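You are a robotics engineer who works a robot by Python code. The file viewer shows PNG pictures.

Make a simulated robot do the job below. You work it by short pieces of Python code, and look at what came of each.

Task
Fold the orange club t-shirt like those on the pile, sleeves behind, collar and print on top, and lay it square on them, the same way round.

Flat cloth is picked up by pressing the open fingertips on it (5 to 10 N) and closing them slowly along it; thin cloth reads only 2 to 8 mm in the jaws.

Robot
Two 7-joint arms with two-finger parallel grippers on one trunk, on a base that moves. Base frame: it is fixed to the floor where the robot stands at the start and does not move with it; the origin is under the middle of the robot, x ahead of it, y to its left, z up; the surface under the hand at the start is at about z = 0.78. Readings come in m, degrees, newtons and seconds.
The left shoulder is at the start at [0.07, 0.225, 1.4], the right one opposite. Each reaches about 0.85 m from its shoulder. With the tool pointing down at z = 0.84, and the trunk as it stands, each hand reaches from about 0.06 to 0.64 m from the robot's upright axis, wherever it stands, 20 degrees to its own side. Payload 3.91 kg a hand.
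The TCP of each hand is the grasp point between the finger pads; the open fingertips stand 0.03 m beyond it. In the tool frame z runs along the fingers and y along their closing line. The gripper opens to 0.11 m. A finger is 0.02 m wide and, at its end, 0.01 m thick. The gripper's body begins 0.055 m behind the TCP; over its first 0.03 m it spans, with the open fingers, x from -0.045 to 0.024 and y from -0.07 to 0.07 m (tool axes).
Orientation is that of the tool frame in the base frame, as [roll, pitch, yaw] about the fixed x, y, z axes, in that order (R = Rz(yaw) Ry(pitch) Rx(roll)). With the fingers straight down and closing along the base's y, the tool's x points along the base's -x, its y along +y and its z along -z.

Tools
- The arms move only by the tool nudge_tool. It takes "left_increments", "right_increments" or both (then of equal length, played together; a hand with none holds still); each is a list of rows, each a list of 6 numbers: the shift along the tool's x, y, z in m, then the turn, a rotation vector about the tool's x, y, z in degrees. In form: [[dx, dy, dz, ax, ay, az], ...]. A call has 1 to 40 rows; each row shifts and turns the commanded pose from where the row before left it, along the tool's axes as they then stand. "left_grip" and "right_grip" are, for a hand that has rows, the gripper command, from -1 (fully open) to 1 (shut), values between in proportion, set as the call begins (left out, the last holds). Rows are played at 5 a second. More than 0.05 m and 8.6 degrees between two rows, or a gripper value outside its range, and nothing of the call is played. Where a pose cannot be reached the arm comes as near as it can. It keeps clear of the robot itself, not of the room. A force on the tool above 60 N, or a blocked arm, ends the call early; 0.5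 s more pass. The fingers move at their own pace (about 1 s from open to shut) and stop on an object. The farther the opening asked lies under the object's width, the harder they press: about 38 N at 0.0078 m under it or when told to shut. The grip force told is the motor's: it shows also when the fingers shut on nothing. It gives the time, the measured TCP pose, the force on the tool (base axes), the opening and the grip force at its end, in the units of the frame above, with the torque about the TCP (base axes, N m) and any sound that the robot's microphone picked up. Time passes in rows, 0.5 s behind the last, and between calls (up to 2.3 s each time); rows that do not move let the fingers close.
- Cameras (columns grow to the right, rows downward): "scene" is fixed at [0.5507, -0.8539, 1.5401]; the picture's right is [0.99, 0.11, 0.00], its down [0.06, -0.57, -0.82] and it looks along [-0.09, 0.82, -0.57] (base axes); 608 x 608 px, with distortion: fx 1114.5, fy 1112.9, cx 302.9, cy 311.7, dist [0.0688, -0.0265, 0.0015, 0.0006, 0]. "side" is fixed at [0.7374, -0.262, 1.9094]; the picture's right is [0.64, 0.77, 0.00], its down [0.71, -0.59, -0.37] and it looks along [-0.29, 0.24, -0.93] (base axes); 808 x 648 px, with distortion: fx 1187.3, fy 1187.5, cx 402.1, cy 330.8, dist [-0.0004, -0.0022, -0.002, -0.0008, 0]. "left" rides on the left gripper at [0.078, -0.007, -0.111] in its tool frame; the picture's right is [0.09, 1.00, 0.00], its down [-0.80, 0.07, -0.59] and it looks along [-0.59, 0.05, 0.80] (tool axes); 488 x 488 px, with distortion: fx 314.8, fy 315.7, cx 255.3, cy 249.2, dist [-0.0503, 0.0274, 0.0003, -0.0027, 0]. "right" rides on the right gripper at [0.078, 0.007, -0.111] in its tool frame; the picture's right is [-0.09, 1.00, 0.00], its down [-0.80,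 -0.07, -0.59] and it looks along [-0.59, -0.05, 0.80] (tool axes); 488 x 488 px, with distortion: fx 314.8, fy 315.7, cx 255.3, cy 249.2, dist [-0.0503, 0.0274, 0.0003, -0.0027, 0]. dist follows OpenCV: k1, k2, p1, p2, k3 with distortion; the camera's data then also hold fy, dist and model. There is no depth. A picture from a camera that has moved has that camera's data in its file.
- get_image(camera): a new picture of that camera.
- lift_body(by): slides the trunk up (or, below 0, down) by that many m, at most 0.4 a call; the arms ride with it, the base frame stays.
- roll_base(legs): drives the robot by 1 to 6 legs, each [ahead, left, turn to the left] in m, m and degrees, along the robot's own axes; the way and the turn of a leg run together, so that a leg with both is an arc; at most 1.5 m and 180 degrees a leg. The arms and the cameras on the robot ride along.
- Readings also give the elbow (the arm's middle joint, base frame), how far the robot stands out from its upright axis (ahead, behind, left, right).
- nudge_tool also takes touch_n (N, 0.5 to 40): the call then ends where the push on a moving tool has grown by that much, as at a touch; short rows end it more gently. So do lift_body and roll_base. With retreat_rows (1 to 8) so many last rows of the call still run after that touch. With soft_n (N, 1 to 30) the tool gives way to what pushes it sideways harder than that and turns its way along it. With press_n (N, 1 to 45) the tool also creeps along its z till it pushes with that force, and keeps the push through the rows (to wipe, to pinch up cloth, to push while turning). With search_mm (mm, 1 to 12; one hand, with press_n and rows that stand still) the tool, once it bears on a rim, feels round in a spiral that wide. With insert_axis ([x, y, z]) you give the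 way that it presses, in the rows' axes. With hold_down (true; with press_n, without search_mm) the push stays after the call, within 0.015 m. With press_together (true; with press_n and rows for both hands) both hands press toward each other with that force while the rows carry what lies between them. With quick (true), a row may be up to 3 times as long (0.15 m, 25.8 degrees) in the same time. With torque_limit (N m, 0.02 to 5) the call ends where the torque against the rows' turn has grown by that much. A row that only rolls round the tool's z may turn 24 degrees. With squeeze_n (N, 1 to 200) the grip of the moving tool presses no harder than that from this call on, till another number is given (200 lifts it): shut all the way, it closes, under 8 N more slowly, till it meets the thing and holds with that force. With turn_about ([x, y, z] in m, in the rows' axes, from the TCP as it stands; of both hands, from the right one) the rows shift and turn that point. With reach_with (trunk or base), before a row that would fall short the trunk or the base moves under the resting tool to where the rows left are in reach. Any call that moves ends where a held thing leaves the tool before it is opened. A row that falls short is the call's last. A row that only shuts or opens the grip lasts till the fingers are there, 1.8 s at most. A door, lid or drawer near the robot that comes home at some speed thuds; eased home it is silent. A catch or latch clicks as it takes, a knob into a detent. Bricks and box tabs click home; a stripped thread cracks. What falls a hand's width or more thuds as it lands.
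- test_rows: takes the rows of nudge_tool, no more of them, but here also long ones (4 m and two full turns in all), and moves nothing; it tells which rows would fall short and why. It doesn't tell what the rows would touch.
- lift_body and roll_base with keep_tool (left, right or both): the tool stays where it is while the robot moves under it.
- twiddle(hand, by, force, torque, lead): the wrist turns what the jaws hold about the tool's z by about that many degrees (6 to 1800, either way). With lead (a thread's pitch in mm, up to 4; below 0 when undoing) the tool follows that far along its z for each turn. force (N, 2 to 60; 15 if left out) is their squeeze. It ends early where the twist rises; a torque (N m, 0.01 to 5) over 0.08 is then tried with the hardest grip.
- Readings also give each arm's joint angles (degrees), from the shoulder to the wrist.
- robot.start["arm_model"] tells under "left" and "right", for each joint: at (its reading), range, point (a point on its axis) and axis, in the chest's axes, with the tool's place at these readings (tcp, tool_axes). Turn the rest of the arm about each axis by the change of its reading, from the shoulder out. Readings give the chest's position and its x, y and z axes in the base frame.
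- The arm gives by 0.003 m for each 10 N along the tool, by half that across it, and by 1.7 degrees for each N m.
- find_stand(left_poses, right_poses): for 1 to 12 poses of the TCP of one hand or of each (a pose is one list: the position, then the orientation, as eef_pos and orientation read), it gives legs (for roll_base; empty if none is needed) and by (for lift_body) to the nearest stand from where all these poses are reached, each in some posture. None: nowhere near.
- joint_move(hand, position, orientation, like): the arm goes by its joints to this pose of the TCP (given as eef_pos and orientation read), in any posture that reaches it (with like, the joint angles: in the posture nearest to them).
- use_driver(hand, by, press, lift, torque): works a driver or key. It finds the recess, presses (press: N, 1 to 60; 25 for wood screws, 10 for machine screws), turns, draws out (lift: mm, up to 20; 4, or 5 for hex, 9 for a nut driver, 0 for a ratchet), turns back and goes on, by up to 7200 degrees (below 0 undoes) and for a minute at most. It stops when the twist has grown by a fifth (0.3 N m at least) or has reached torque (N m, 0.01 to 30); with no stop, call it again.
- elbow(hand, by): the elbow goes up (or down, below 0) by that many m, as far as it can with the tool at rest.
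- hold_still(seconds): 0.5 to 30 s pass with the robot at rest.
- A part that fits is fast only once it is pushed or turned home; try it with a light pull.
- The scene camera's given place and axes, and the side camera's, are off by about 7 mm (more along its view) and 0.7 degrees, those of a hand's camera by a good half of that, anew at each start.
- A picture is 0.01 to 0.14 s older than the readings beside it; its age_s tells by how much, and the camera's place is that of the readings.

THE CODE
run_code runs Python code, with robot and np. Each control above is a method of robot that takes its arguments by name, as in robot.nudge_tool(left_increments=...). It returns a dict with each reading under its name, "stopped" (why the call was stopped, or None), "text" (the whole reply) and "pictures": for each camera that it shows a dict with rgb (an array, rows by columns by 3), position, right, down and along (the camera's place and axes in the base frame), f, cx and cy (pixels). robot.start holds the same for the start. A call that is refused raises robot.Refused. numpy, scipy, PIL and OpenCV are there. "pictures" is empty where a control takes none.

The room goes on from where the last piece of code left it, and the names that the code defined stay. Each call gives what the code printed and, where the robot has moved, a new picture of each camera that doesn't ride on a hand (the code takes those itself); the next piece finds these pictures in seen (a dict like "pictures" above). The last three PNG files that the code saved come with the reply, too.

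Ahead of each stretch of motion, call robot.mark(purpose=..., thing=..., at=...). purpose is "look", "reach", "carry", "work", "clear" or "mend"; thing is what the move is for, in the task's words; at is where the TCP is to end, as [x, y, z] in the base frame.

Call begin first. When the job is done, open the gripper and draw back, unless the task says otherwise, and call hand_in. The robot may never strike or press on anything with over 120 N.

Request:
begin()

```text
The code runs in /workdir/runs/start0.
time: 0.0
left_eef_pos: [0.5581, 0.1698, 1.0155]
left_orientation: [180.0, -0.1, -179.9]
left_contact_force: [0.0, 0.0, 0.0]
left_torque: [0.0, 0.0, 0.0]
left_grip_width: 0.11
left_gripper_force: 0.1
left_joint angles: [26.3, -9.5, 10.8, 77.9, -47.3, -108.1, 40.3]
left_elbow: [0.219, 0.179, 1.143]
right_eef_pos: [0.3855, -0.2195, 1.0547]
right_orientation: [179.9, 0.0, -179.9]
right_contact_force: [0.0, 0.0, 0.0]
right_torque: [0.0, 0.0, 0.0]
right_grip_width: 0.11
right_gripper_force: 0.1
right_joint angles: [93.4, 55.5, -110.6, 119.8, -73.4, -7.2, 152.8]
right_elbow: [0.255, -0.462, 1.404]
trunk travel left (down, up): [-0.895, 0.045]
robot x, y, heading: [-0.0002, 0.0006, -0.2]
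stands out: [0.61, 0.26, 0.29, 0.54]
chest position: [0.0056, -0.0013, 1.3997]
chest axes: [[1.0, 0.0, -0.004], [0.0, 1.0, 0.0009], [0.004, -0.0009, 1.0]]
at 0 s; pictures: scene, side
```

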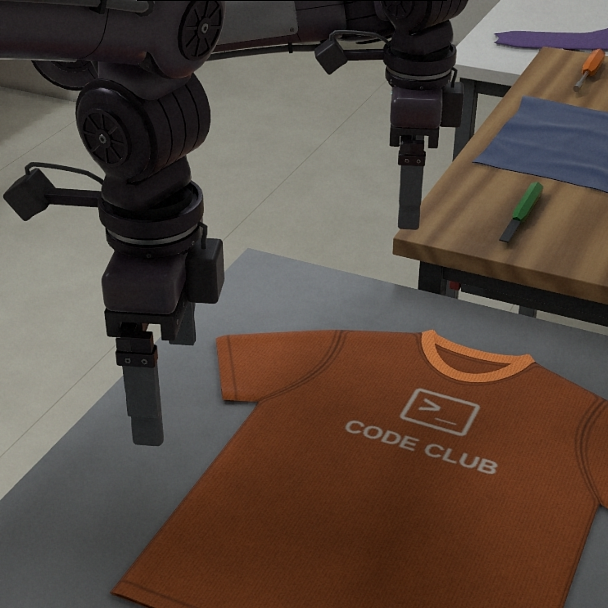

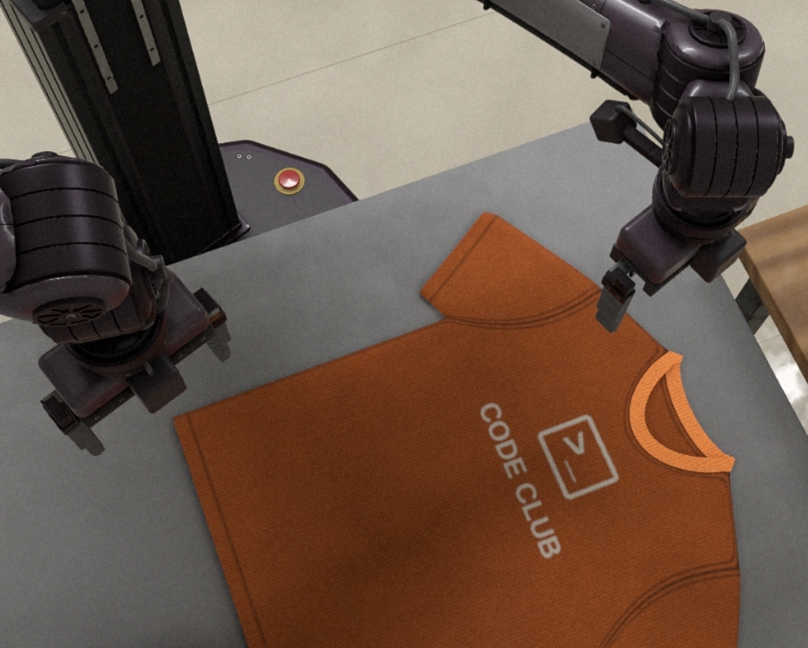

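```python
from PIL import Image
print(robot.start.keys())
print(robot.start['arm_model'])
P={}
for c in ['left','right']:
    r=robot.get_image(camera=c)
    print(r.keys())
    p=r['pictures'][c]
    P[c]=p
    print({k:v for k,v in p.items() if k!='rgb'})
    Image.fromarray(p['rgb']).resize((976,976),Image.LANCZOS).save(f'{c}0.png')
for c in ['scene','side']:
    p=robot.start['pictures'][c]; P[c]=p
    print({k:v for k,v in p.items() if k!='rgb'})
```

```text
dict_keys(['stopped', 'text', 'time', 'left_eef_pos', 'left_orientation', 'left_contact_force', 'left_torque', 'left_grip_width', 'left_gripper_force', 'left_joint angles', 'left_elbow', 'right_eef_pos', 'right_orientation', 'right_contact_force', 'right_torque', 'right_grip_width', 'right_gripper_force', 'right_joint angles', 'right_elbow', 'trunk travel left (down, up)', 'robot x, y, heading', 'stands out', 'chest position', 'chest axes', 'pictures', 'arm_model'])
{'left': {'at': [26.28, -9.5, 10.79, 77.89, -47.34, -108.05, 40.26], 'range': [[-66.0, 170.0], [-23.0, 147.0], [-147.0, 147.0], [2.0, 144.0], [-84.0, 84.0], [-115.0, 115.0], [-172.0, 172.0]], 'point': [[0.0644, 0.1563, 0.0003], [0.0644, 0.2263, 0.0003], [0.104, 0.2113, -0.0792], [0.2143, 0.1802, -0.2563], [0.4943, 0.2178, -0.2136], [0.5486, 0.1718, -0.1899], [0.5489, 0.1718, -0.2449]], 'axis': [[0.0, -1.0, 0.0009], [0.8949, 0.0004, 0.4463], [-0.4402, 0.1658, 0.8824], [0.0952, -0.9686, 0.2295], [-0.2432, 0.201, 0.9489], [-0.6453, -0.7639, -0.0036], [-0.0068, 0.001, 1.0]], 'slides': [False, False, False, False, False, False, False], 'tcp': [0.5498, 0.1717, -0.3799], 'tool_axes': [[-1.0, -0.0012, -0.0068], [-0.0012, 1.0, -0.001], [0.0068, -0.001, -1.0]]}, 'right': {'at': [93.4, 55.49, -110.63, 119.76, -73.38, -7.21, 152.79], 'range': [[-66.0, 170.0], [-23.0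, 147.0], [-147.0, 147.0], [2.0, 144.0], [-84.0, 84.0], [-115.0, 115.0], [-172.0, 172.0]], 'point': [[0.0643, -0.1537, 0.0006], [0.0643, -0.2237, 0.0007], [0.1152, -0.2979, 0.004], [0.2498, -0.4604, 0.0056], [0.3834, -0.2217, -0.077], [0.3756, -0.2175, -0.1514], [0.376, -0.2175, -0.2064]], 'axis': [[0.0, -1.0, 0.0009], [0.0634, -0.0009, -0.998], [0.5654, -0.824, 0.0367], [0.2304, 0.2004, 0.9522], [0.8839, -0.4523, -0.1187], [0.4558, 0.8901, 0.0028], [0.0074, -0.0007, -1.0]], 'slides': [False, False, False, False, False, False, False], 'tcp': [0.377, -0.2176, -0.3414], 'tool_axes': [[-1.0, -0.0016, -0.0074], [-0.0016, 1.0, -0.0007], [0.0074, -0.0007, -1.0]]}}
dict_keys(['stopped', 'text', 'taken', 'pictures'])
{'position': array([0.4798, 0.1633, 1.1268]), 'right': array([-0.0892,  0.996 ,  0.003 ]), 'down': array([0.8019, 0.07  , 0.5934]), 'along': array([ 0.5909,  0.0553, -0.8049]), 'f': 314.8, 'cx': 255.3, 'cy': 249.2, 'fy': 315.7, 'dist': array([-0.0503,  0.0274,  0.0003, -0.0027,  0.    ]), 'model': 'radial', 'age_s': 0.091}
dict_keys(['stopped', 'text', 'taken', 'pictures'])
{'position': array([ 0.3082, -0.2123,  1.1665]), 'right': array([0.0862, 0.9963, 0.0031]), 'down': array([ 0.8017, -0.0712,  0.5935]), 'along': array([ 0.5916, -0.0487, -0.8048]), 'f': 314.8, 'cx': 255.3, 'cy': 249.2, 'fy': 315.7, 'dist': array([-0.0503,  0.0274,  0.0003, -0.0027,  0.    ]), 'model': 'radial', 'age_s': 0.084}
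{'position': array([ 0.5507, -0.8539,  1.5401]), 'right': array([0.9941, 0.108 , 0.    ]), 'down': array([ 0.0616, -0.5666, -0.8217]), 'along': array([-0.0888,  0.8169, -0.57  ]), 'f': 1114.5, 'cx': 302.9, 'cy': 311.7, 'fy': 1112.9, 'dist': array([ 0.0688, -0.0265,  0.0015,  0.0006,  0.    ]), 'model': 'radial', 'age_s': 0.084}
{'position': array([ 0.7374, -0.262 ,  1.9094]), 'right': array([0.6389, 0.7693, 0.    ]), 'down': array([ 0.7138, -0.5928, -0.373 ]), 'along': array([-0.2869,  0.2383, -0.9278]), 'f': 1187.3, 'cx': 402.1, 'cy': 330.8, 'fy': 1187.5, 'dist': array([-0.0004, -0.0022, -0.002 , -0.0008,  0.    ]), 'model': 'radial', 'age_s': 0.092}
at 0 s; pictures: left0.png, right0.png
```

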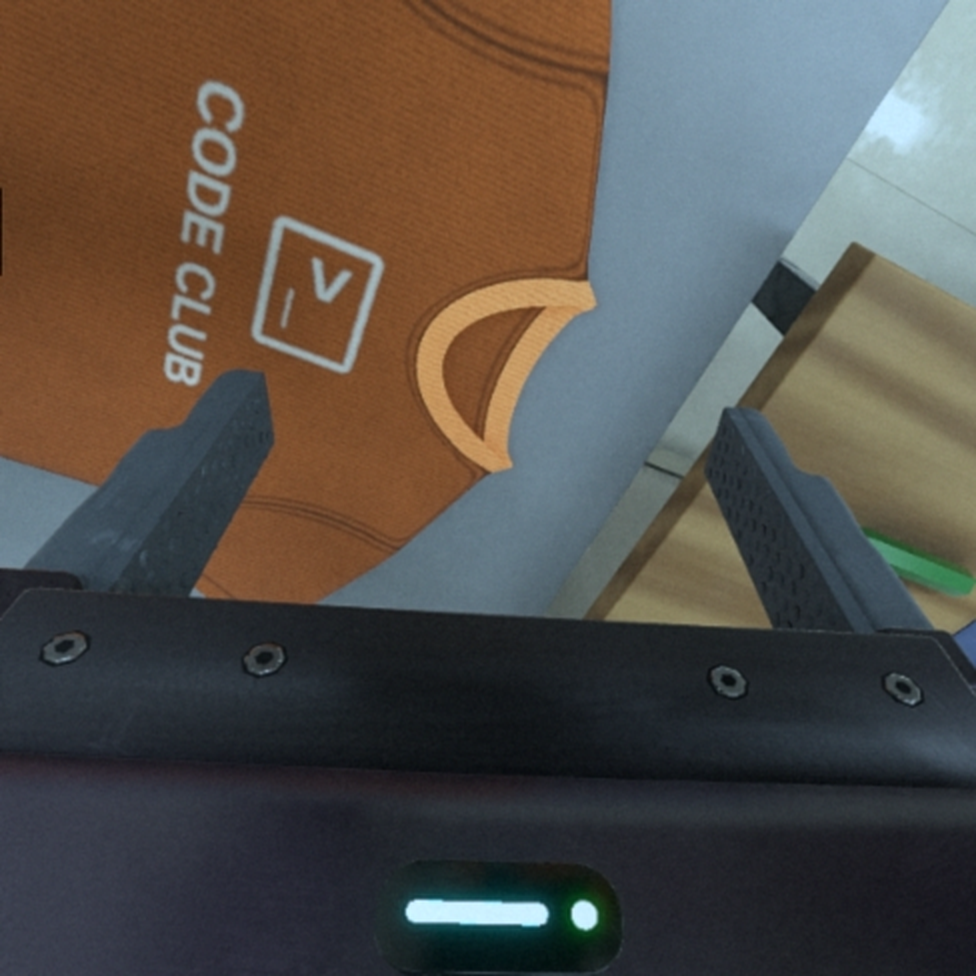

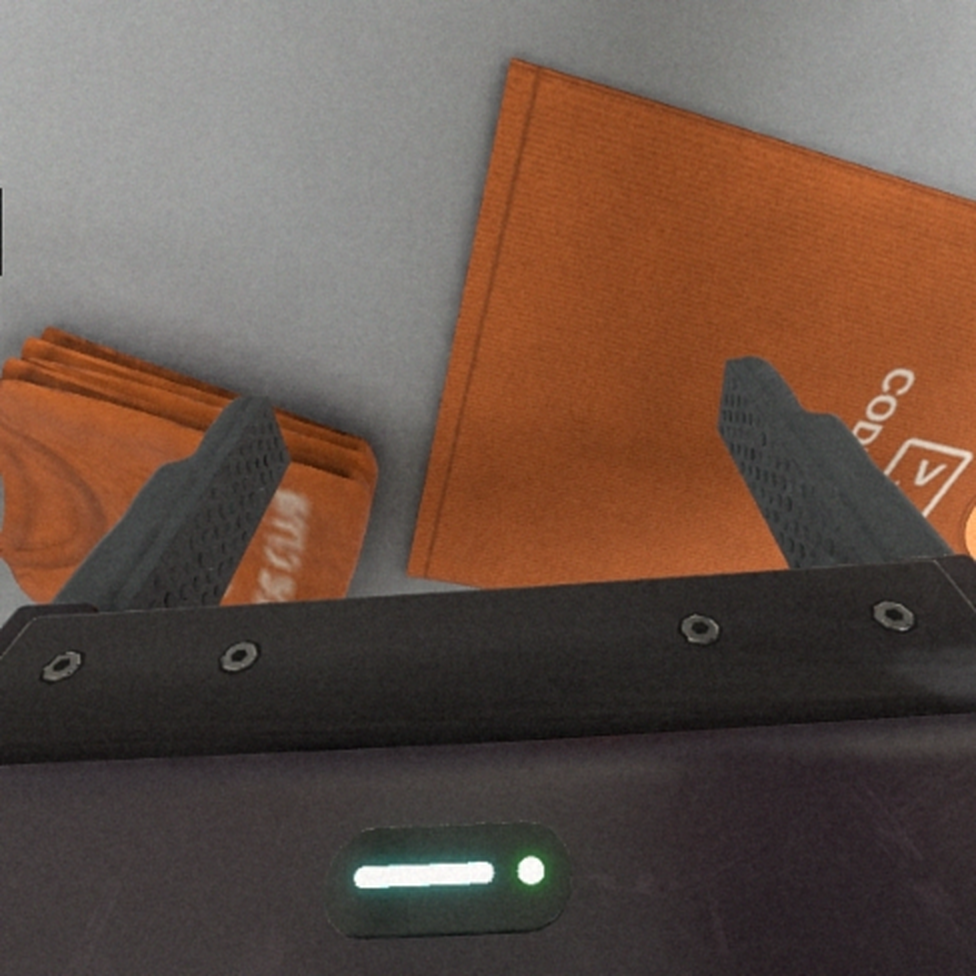

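```python
import cv2
def Kof(p): return np.array([[p['f'],0,p['cx']],[0,p.get('fy',p['f']),p['cy']],[0,0,1.]])
def Rof(p):
    R=np.array([p['right'],p['down'],p['along']],float)
    U,_,V=np.linalg.svd(R); return U@V
def proj(p,X):
    X=np.asarray(X,float); sh=X.shape[:-1]; X=X.reshape(-1,3)
    c=(X-np.array(p['position']))@Rof(p).T
    x=c[:,0]/c[:,2]; y=c[:,1]/c[:,2]
    k1,k2,p1,p2,k3=p['dist']; r2=x*x+y*y
    rad=1+k1*r2+k2*r2**2+k3*r2**3
    xd=x*rad+2*p1*x*y+p2*(r2+2*x*x); yd=y*rad+p1*(r2+2*y*y)+2*p2*x*y
    u=np.stack([p['f']*xd+p['cx'],p.get('fy',p['f'])*yd+p['cy']],-1)
    u[(c[:,2]<=0.01)|(r2>2.0)]=-1e4
    return u.reshape(sh+(2,))
def ray(p,uv):
    n=cv2.undistortPoints(np.array(uv,float).reshape(-1,1,2),Kof(p),np.array(p['dist'],float)).reshape(-1,2)
    d=np.c_[n,np.ones(len(n))]@Rof(p)
    return d/np.linalg.norm(d,axis=1,keepdims=True)
def bp(p,uv,z=0.78):
    d=ray(p,uv); o=np.array(p['position'])
    t=(z-o[2])/d[:,2]
    r=o+d*t[:,None]
    return r[0] if np.ndim(uv)==1 else r
def tri(obs):
    A=np.zeros((3,3));b=np.zeros(3)
    for p,uv in obs:
        d=ray(p,uv)[0];M=np.eye(3)-np.outer(d,d);A+=M;b+=M@np.array(p['position'])
    X=np.linalg.solve(A,b)
    return X,[np.round(proj(p,X)-np.array(uv),1) for p,uv in obs]
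def ortho(p,z=0.78,xr=(0.1,1.05),yr=(-0.85,0.4),res=0.001,grid=0.1,img=None):
    # picture: up = +x, left = +y
    xs=np.arange(xr[1],xr[0],-res); ys=np.arange(yr[1],yr[0],-res)
    Y,X=np.meshgrid(ys,xs)
    u=proj(p,np.stack([X,Y,np.full_like(X,z)],-1)).astype(np.float32)
    o=cv2.remap(p['rgb'] if img is None else img,u[...,0],u[...,1],cv2.INTER_CUBIC)
    o=np.ascontiguousarray(o)
    if grid:
        ov=o.copy()
        for x in np.arange(np.ceil(xr[0]/grid)*grid,xr[1],grid):
            r=int(round((xr[1]-x)/res)); cv2.line(ov,(0,r),(o.shape[1],r),(0,255,255),1)
        for y in np.arange(np.ceil(yr[0]/grid)*grid,yr[1],grid):
            c=int(round((yr[1]-y)/res)); cv2.line(ov,(c,0),(c,o.shape[0]),(0,255,255),1)
        o=cv2.addWeighted(o,0.7,ov,0.3,0)
        for x in np.arange(np.ceil(xr[0]/grid)*grid,xr[1],grid):
            r=int(round((xr[1]-x)/res)); cv2.putText(o,f'{x:.2f}',(2,r-2),0,0.4,(255,255,0),1)
        for y in np.arange(np.ceil(yr[0]/grid)*grid,yr[1],grid):
            c=int(round((yr[1]-y)/res)); cv2.putText(o,f'{y:.2f}',(c+2,12),0,0.4,(255,255,0),1)
    return o
def save(a,n): Image.fromarray(a).save(n)
save(ortho(P['side']),'o_side.png');save(ortho(P['right']),'o_right.png');save(ortho(P['left']),'o_left.png')
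```

```text
at 0 s; pictures: o_side.png, o_right.png, o_left.png
```

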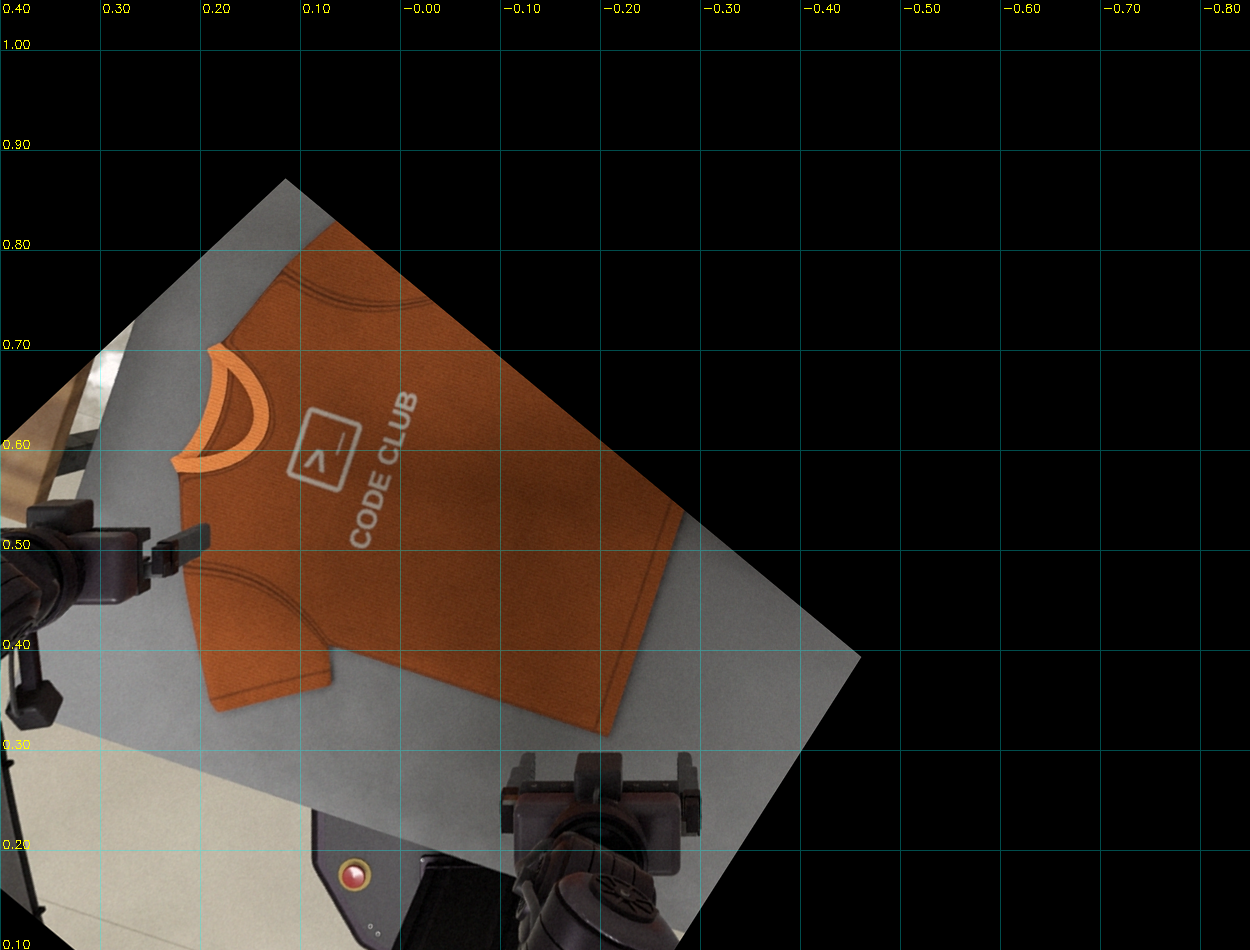

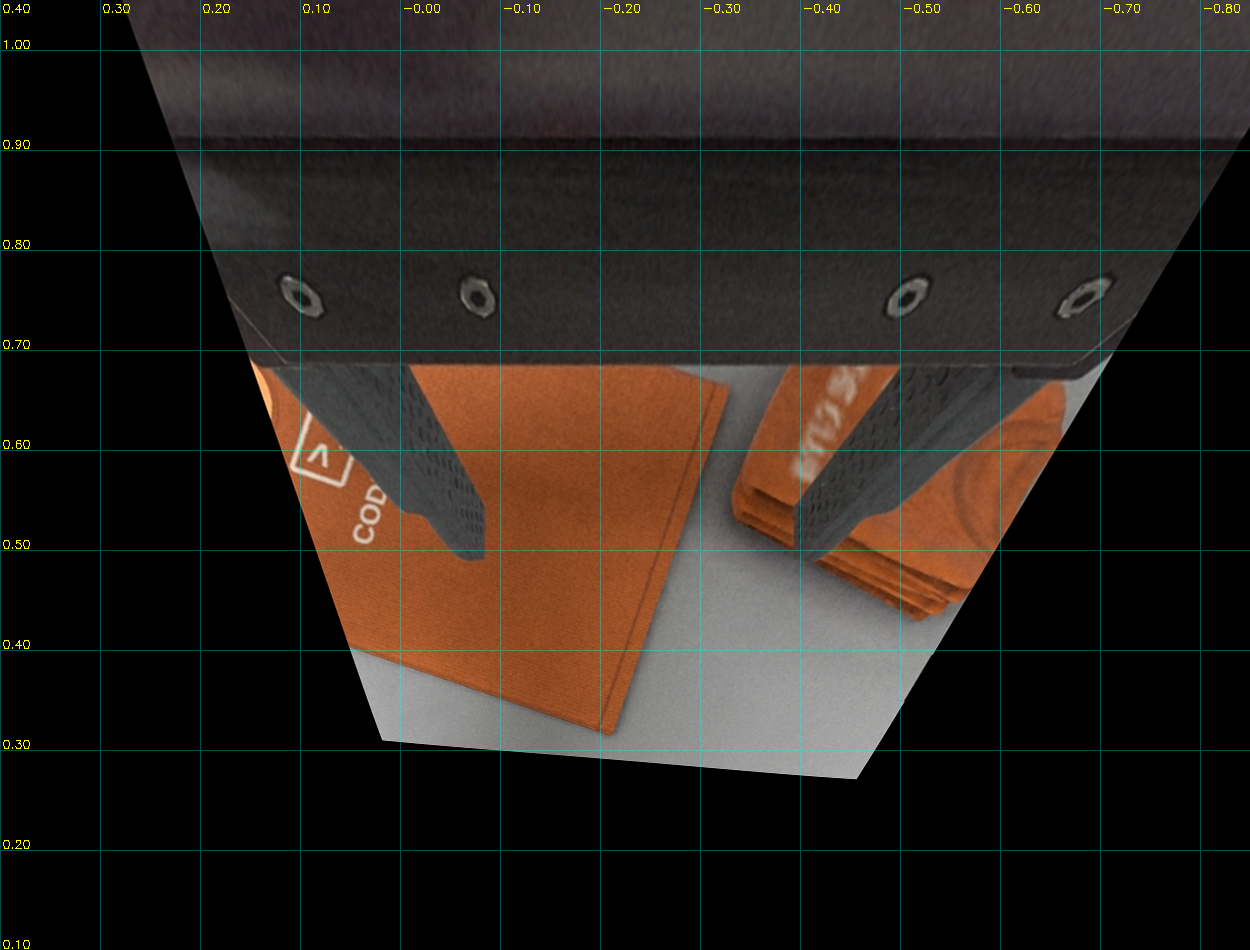

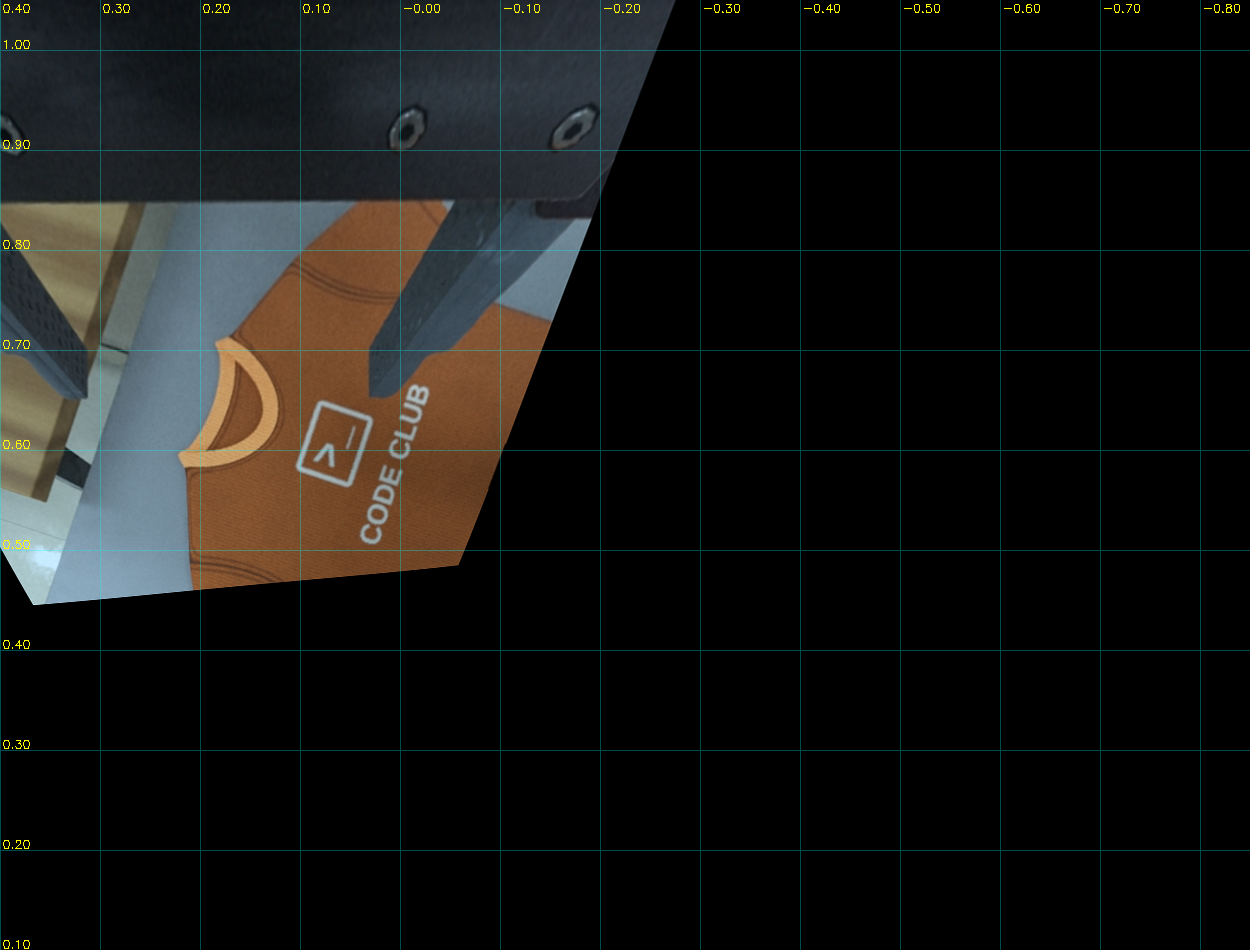

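```python
def shot(c,n=1):
    acc=None
    for i in range(n):
        p=robot.get_image(camera=c)['pictures'][c]
        acc=p['rgb'].astype(np.float32) if acc is None else acc+p['rgb']
    p=dict(p); p['rgb']=np.clip(acc/n+0.5,0,255).astype(np.uint8); return p
def zoom(p,box,s=4,g=1.0):
    im=p['rgb'] if isinstance(p,dict) else p
    x0,y0,x1,y1=box
    a=cv2.resize(im[y0:y1,x0:x1],None,fx=s,fy=s,interpolation=cv2.INTER_CUBIC)
    if g!=1: a=(255*(a/255.)**g).astype(np.uint8)
    return a
for c in ['scene','side','left','right']: P[c]=shot(c,6)
save(zoom(P['scene'],(90,300,608,608),2.5,0.7),'a.png')
save(zoom(P['right'],(0,140,250,330),5,0.8),'b.png')
save(zoom(P['left'],(180,100,330,260),6,0.8),'c.png')
```

```text
at 0 s; pictures: a.png, b.png, c.png
```

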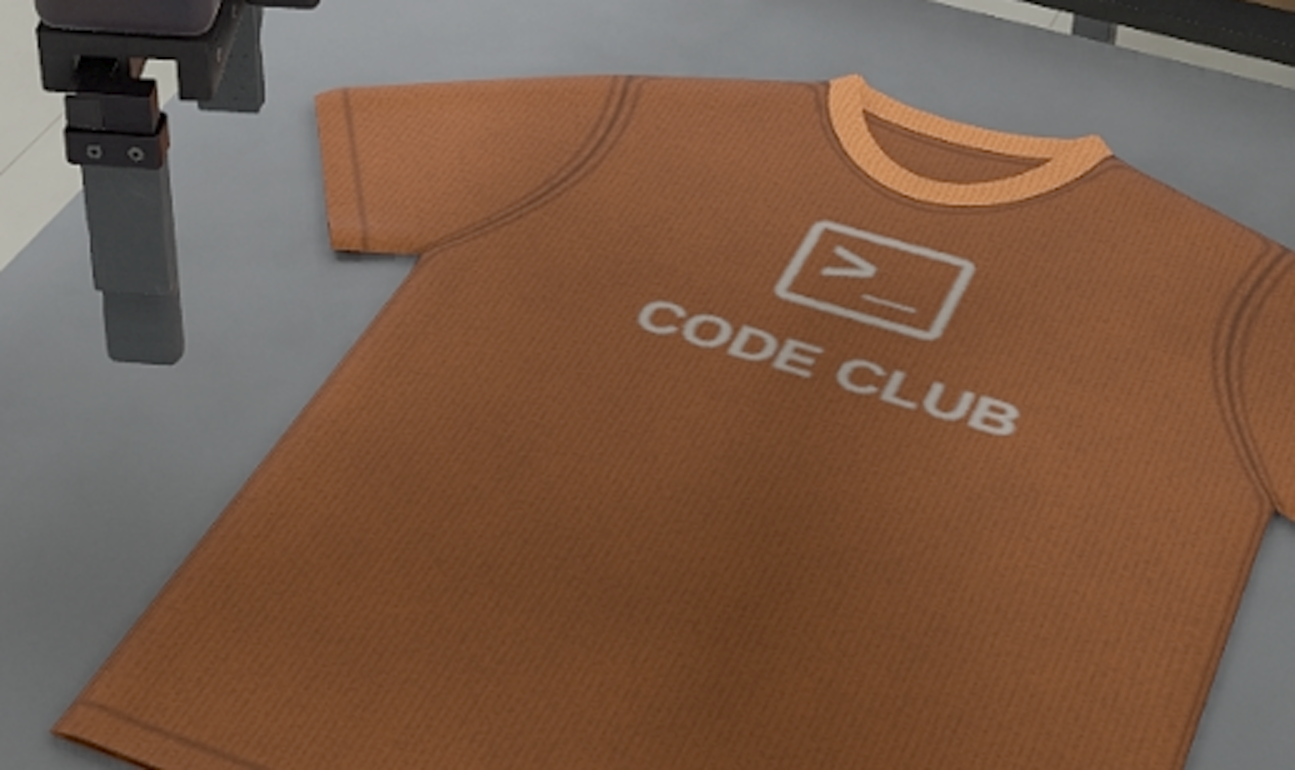

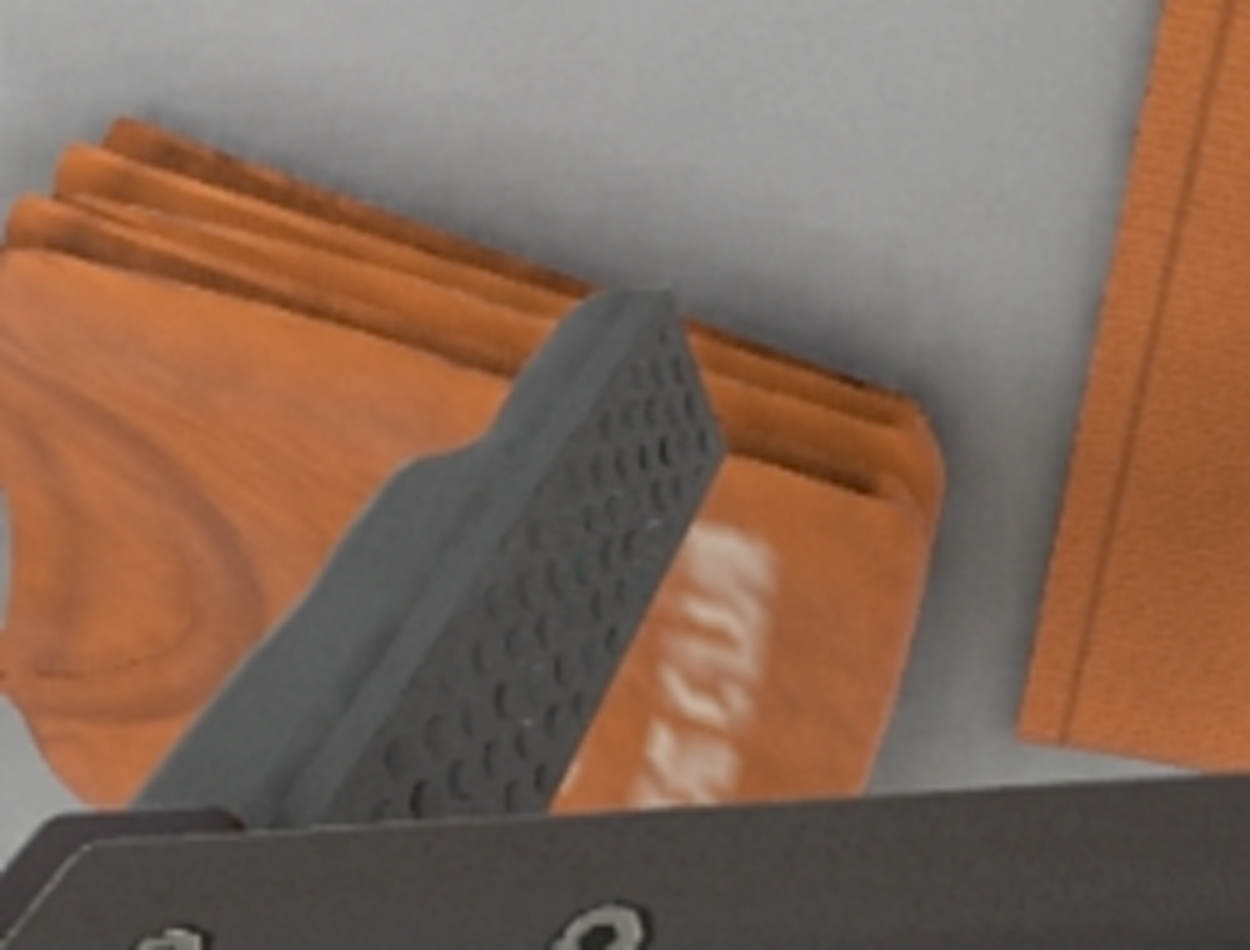

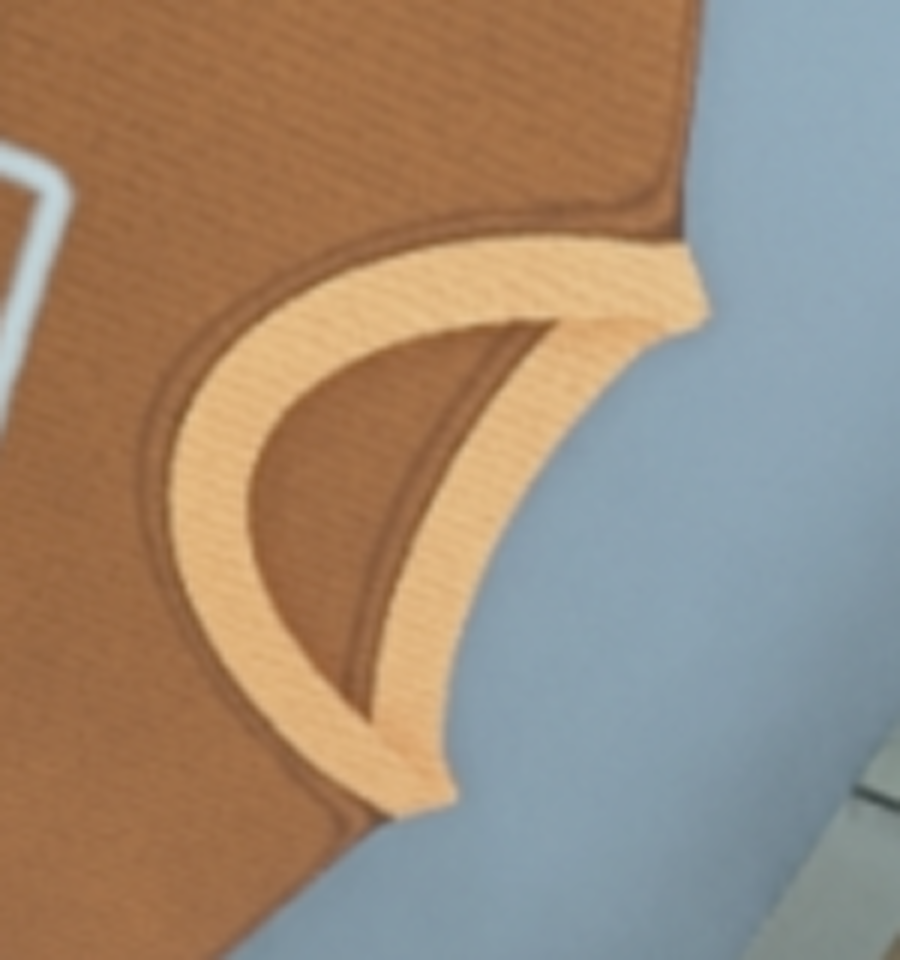

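```python
from scipy.spatial.transform import Rotation as Ro, Slerp
from scipy.optimize import least_squares
AM=robot.start['arm_model']
def rotm(a,t):
    a=a/np.linalg.norm(a);K=np.array([[0,-a[2],a[1]],[a[2],0,-a[0]],[-a[1],a[0],0]])
    return np.eye(3)+np.sin(t)*K+(1-np.cos(t))*K@K
def fk(h,q):
    m=AM[h];R=np.eye(3);t=np.zeros(3);pts=[]
    for i in range(7):
        a=np.array(m['axis'][i]);p=np.array(m['point'][i])
        pts.append(R@p+t)
        Ri=rotm(a,np.radians(q[i]-m['at'][i]))
        t=R@(p-Ri@p)+t;R=R@Ri
    return R@np.array(m['tcp'])+t,R@np.array(m['tool_axes']).T,np.array(pts)
for h in ['left','right']:
    p,R,pts=fk(h,AM[h]['at']);print(p,R.round(3))
    print('zero',fk(h,np.zeros(7))[2].round(3),fk(h,np.zeros(7))[0].round(3))
save(zoom(P['scene'],(100,560,200,608),10,0.6),'a.png')
save(zoom(P['scene'],(200,320,300,420),9,0.6),'b.png')
save(zoom(P['side'],(0,0,420,330),3,0.5),'c.png')
# common points
print(tri([(P['side'],(174,419)),(P['scene'],(111,593)),(P['right'],(256.5,29.5))]))
print(tri([(P['side'],(683,355)),(P['scene'],(434,330)),(P['left'],(298,152))]))
print(tri([(P['side'],(486,212)),(P['scene'],(217,338))]))
```

```text
[ 0.5498  0.1717 -0.3799] [[-1.    -0.001  0.007]
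 [-0.001  1.    -0.001]
 [-0.007 -0.001 -1.   ]]
zero [[ 0.064  0.156  0.   ]
 [ 0.064  0.226  0.   ]
 [ 0.065  0.226 -0.09 ]
 [ 0.086  0.226 -0.3  ]
 [ 0.067  0.226 -0.585]
 [ 0.067  0.226 -0.66 ]
 [ 0.067  0.226 -0.715]] [ 0.068  0.226 -0.85 ]
[ 0.377  -0.2176 -0.3414] [[-1.    -0.002  0.007]
 [-0.002  1.    -0.001]
 [-0.007 -0.001 -1.   ]]
zero [[ 0.064 -0.154  0.001]
 [ 0.064 -0.224  0.001]
 [ 0.065 -0.224 -0.089]
 [ 0.086 -0.224 -0.299]
 [ 0.067 -0.224 -0.584]
 [ 0.067 -0.224 -0.659]
 [ 0.067 -0.224 -0.714]] [ 0.068 -0.224 -0.849]
(array([ 0.31406992, -0.20882468,  0.77761412]), [array([-2.1,  0.4]), array([ 2.9, -0.2]), array([ 1.1, -1.9])])
(array([0.59214726, 0.22619978, 0.77673556]), [array([-3.4,  4.5]), array([ 3. , -3.2]), array([ 3.1, -3.8])])
(array([0.33559568, 0.18957196, 0.76671488]), [array([0., 0.]), array([-0., -0.])])
at 0 s; pictures: a.png, b.png, c.png
```

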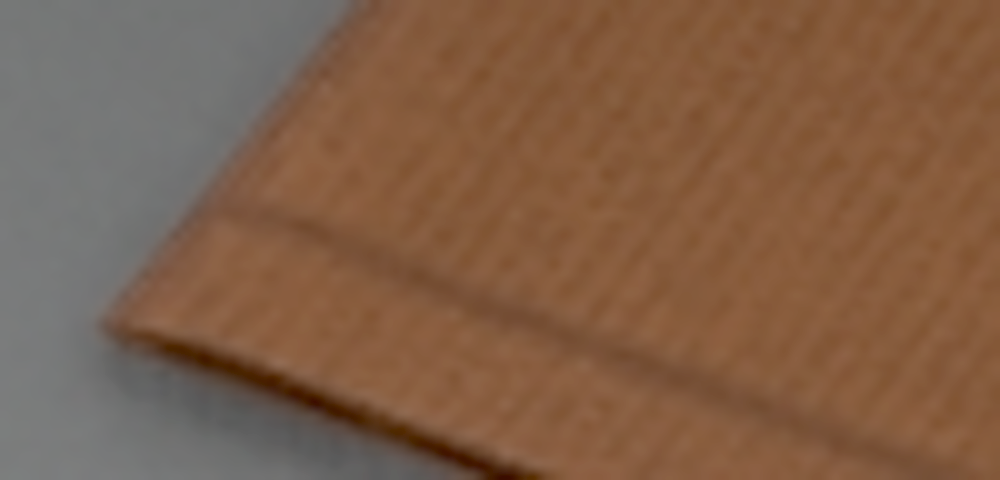

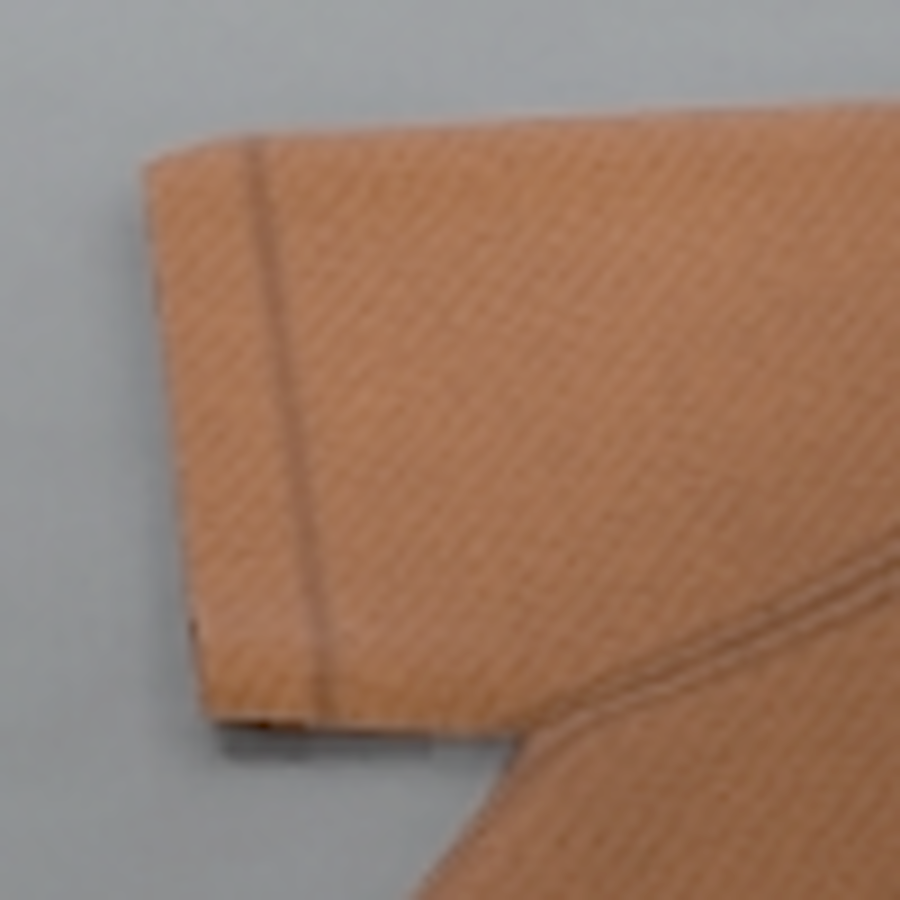

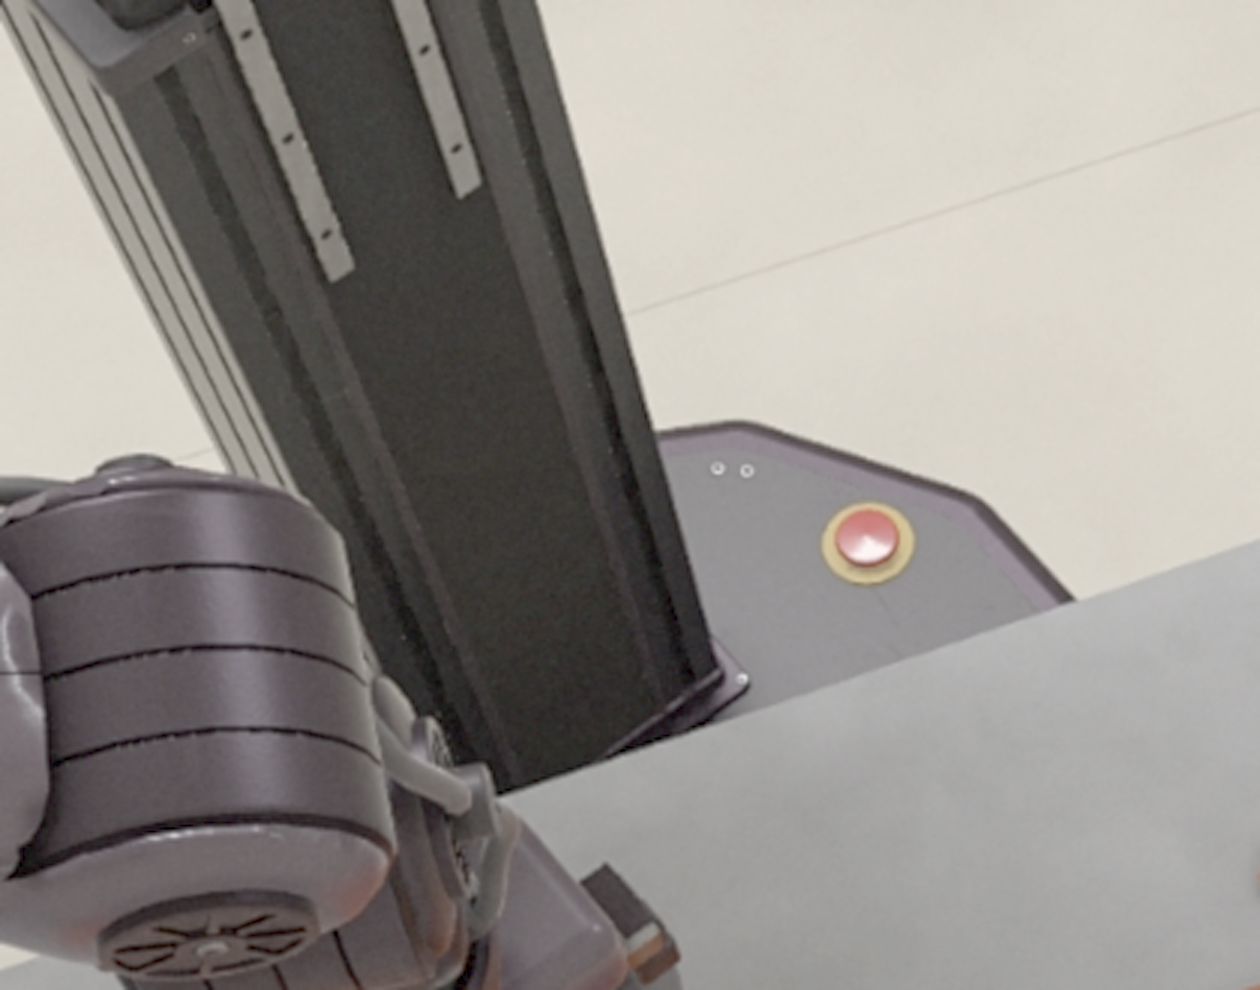

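```python
S=dict(robot.start)
def upd(r):
    global S
    for k,v in r.items():
        if k!='pictures': S[k]=v
    return r
def pose(h):
    return np.array(S[h+'_eef_pos'],float),Ro.from_euler('xyz',S[h+'_orientation'],degrees=True).as_matrix()
def Rz(a): return Ro.from_euler('z',a,degrees=True).as_matrix()
def dirv(a): return np.array([np.cos(np.radians(a)),np.sin(np.radians(a)),0])
def tool(cam,tilt=0,toward=0):
    # fingers down, camera (tool +x) on compass side 'cam'; fingertips then leaned by tilt toward compass 'toward'
    x=dirv(cam);z=np.array([0,0,-1.]);R=np.c_[x,np.cross(z,x),z]
    if tilt: R=Ro.from_rotvec(np.cross(z,dirv(toward))*np.radians(tilt)).as_matrix()@R
    return R
def rows_of(p0,R0,poses):
    out=[]
    for p,R in poses:
        out.append([float(x) for x in np.r_[R0.T@(p-p0),np.degrees(Ro.from_matrix(R0.T@R).as_rotvec())]])
        p0,R0=p,R
    return out
def ease(n): 
    t=np.arange(1,n+1)/n; return 0.5*t+0.5*(0.5-0.5*np.cos(np.pi*t))
def seg(a,b,n,e=True):
    ts=ease(n) if e else np.arange(1,n+1)/n
    rv=Ro.from_matrix(a[1].T@b[1]).as_rotvec()
    return [(a[0]+(b[0]-a[0])*t,a[1]@Ro.from_rotvec(rv*t).as_matrix()) for t in ts]
def nseg(a,b,dp=0.035,da=6.2):
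    return max(1,int(np.ceil(max(np.linalg.norm(b[0]-a[0])/dp,np.degrees(np.linalg.norm(Ro.from_matrix(a[1].T@b[1]).as_rotvec()))/da))))
def mk(L=None,R=None):
    kw={}
    if L is not None: kw['left_increments']=rows_of(*pose('left'),L)
    if R is not None: kw['right_increments']=rows_of(*pose('right'),R)
    return kw
def show(r):
    print('stopped:',r.get('stopped'))
    for l in r['text'].split('\n'):
        if not any(l.startswith(k) for k in ('chest axes','stands out','trunk travel')): print(l)
def go(L=None,R=None,quiet=False,**k):
    r=upd(robot.nudge_tool(**mk(L,R),**k))
    if not quiet: show(r)
    return r
def test(L=None,R=None):
    r=robot.test_rows(**mk(L,R)); print(r['text']); return r
def campose(h,p,R):
    q=dict(P[h]); p0,R0=np.array(robot.start[h+'_eef_pos']),Ro.from_euler('xyz',robot.start[h+'_orientation'],degrees=True).as_matrix()
    q['position']=p+R@R0.T@(P[h]['position']-p0)
    for k in ('right','down','along'): q[k]=R@R0.T@P[h][k]
    return q
pile=np.array([[0.52,-0.33,0.83],[0.43,-0.53,0.83],[0.61,-0.63,0.83],[0.70,-0.42,0.83]])
lp=np.array([0.55,-0.44,1.12]);lR=tool(165,20,-25)
print(proj(campose('right',lp,lR),pile), campose('right',lp,lR)['position'])
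a=pose('right');b=(lp,lR)
test(R=seg(a,b,nseg(a,b)))
```

```text
[[ 383.14984495 -112.82065333]
 [  91.33908854 -152.91849101]
 [ 138.72076522  108.34466683]
 [ 314.9392452   119.18140199]] [ 0.44687544 -0.39853821  1.198566  ]
every row is in reach
at 0 s; pictures: scene, side
```

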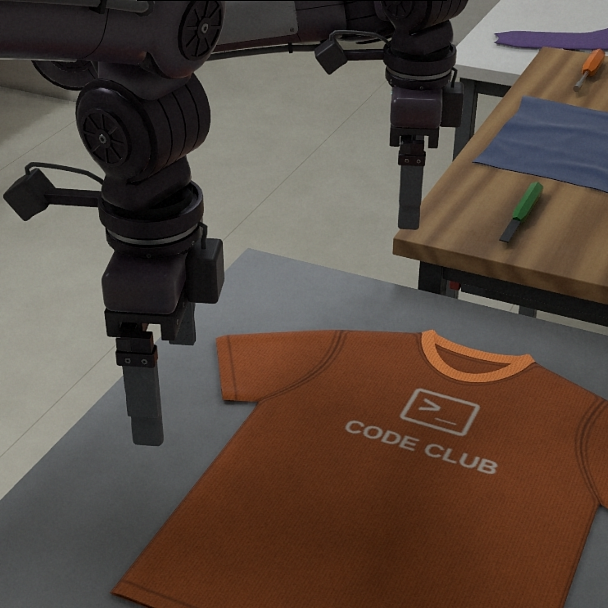

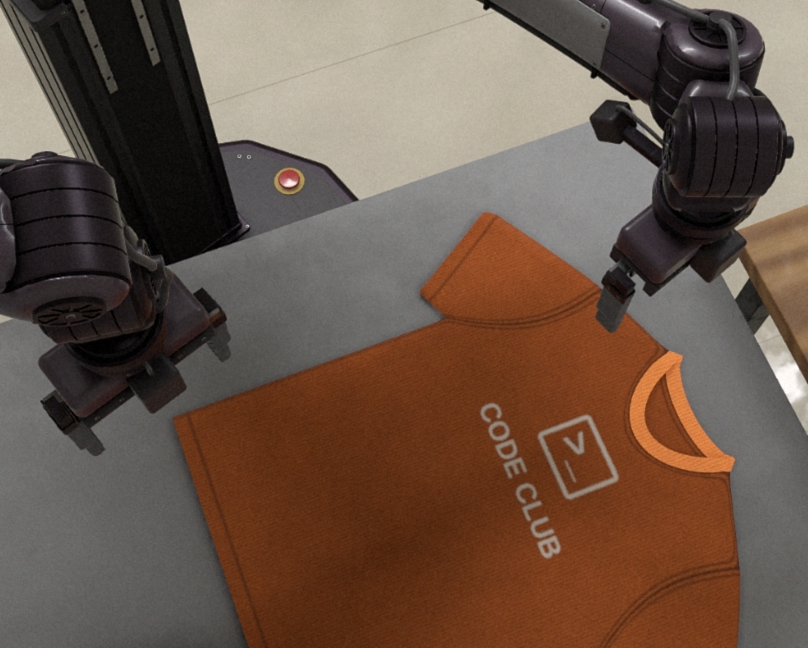

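```python
for lp,lR in [(np.array([0.45,-0.40,1.08]),tool(165,10,-25)),(np.array([0.42,-0.37,1.08]),tool(170,18,-40)),(np.array([0.48,-0.42,1.10]),tool(170,8,-50))]:
    print(proj(campose('right',lp,lR),pile).round(), campose('right',lp,lR)['position'])
```

```text
[[340. 106.]
 [136.  90.]
 [151. 231.]
 [301. 238.]] [ 0.3607682  -0.36501651  1.17664476]
[[342. 121.]
 [147.  81.]
 [153. 207.]
 [293. 232.]] [ 0.32138278 -0.32918323  1.16446896]
[[363.  92.]
 [161.  52.]
 [156. 206.]
 [307. 230.]] [ 0.39559474 -0.38772312  1.20178568]
at 0 s; pictures: none, as the robot has not moved
```

```python
lp,lR=np.array([0.46,-0.41,1.085]),tool(167,9,-30)
a=pose('right');b=(lp,lR)
robot.mark(purpose='look',thing='the pile of folded shirts',at=lp.tolist())
go(R=seg(a,b,nseg(a,b)))
P['r1']=shot('right',8)
save(zoom(P['r1'],(0,0,488,320),2.6,0.9),'a.png')
```

```text
stopped: None
time: 2.5
left_eef_pos: [0.5581, 0.1697, 1.0158]
left_orientation: [179.9, -0.1, -179.9]
left_contact_force: [0.0, 0.4, -0.1]
left_torque: [-0.13, -0.05, 0.12]
left_grip_width: 0.11
left_gripper_force: 0.0
left_joint angles: [26.4, -9.6, 10.9, 77.9, -47.3, -108.3, 40.1]
left_elbow: [0.219, 0.179, 1.142]
right_eef_pos: [0.459, -0.4091, 1.0857]
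right_orientation: [-177.3, 8.5, 167.3]
right_contact_force: [-1.3, -0.4, 0.9]
right_torque: [0.26, 0.1, 0.06]
right_grip_width: 0.11
right_gripper_force: 0.0
right_joint angles: [99.9, 74.5, -111.0, 103.2, -73.4, -7.8, 130.8]
right_elbow: [0.168, -0.509, 1.409]
right joints allow a turn about the tool's z of: [40.0, -300.0]
robot x, y, heading: [-0.0002, 0.0006, -0.2]
chest position: [0.0054, -0.0021, 1.3988]
at 2 s; pictures: scene, side, a.png
```

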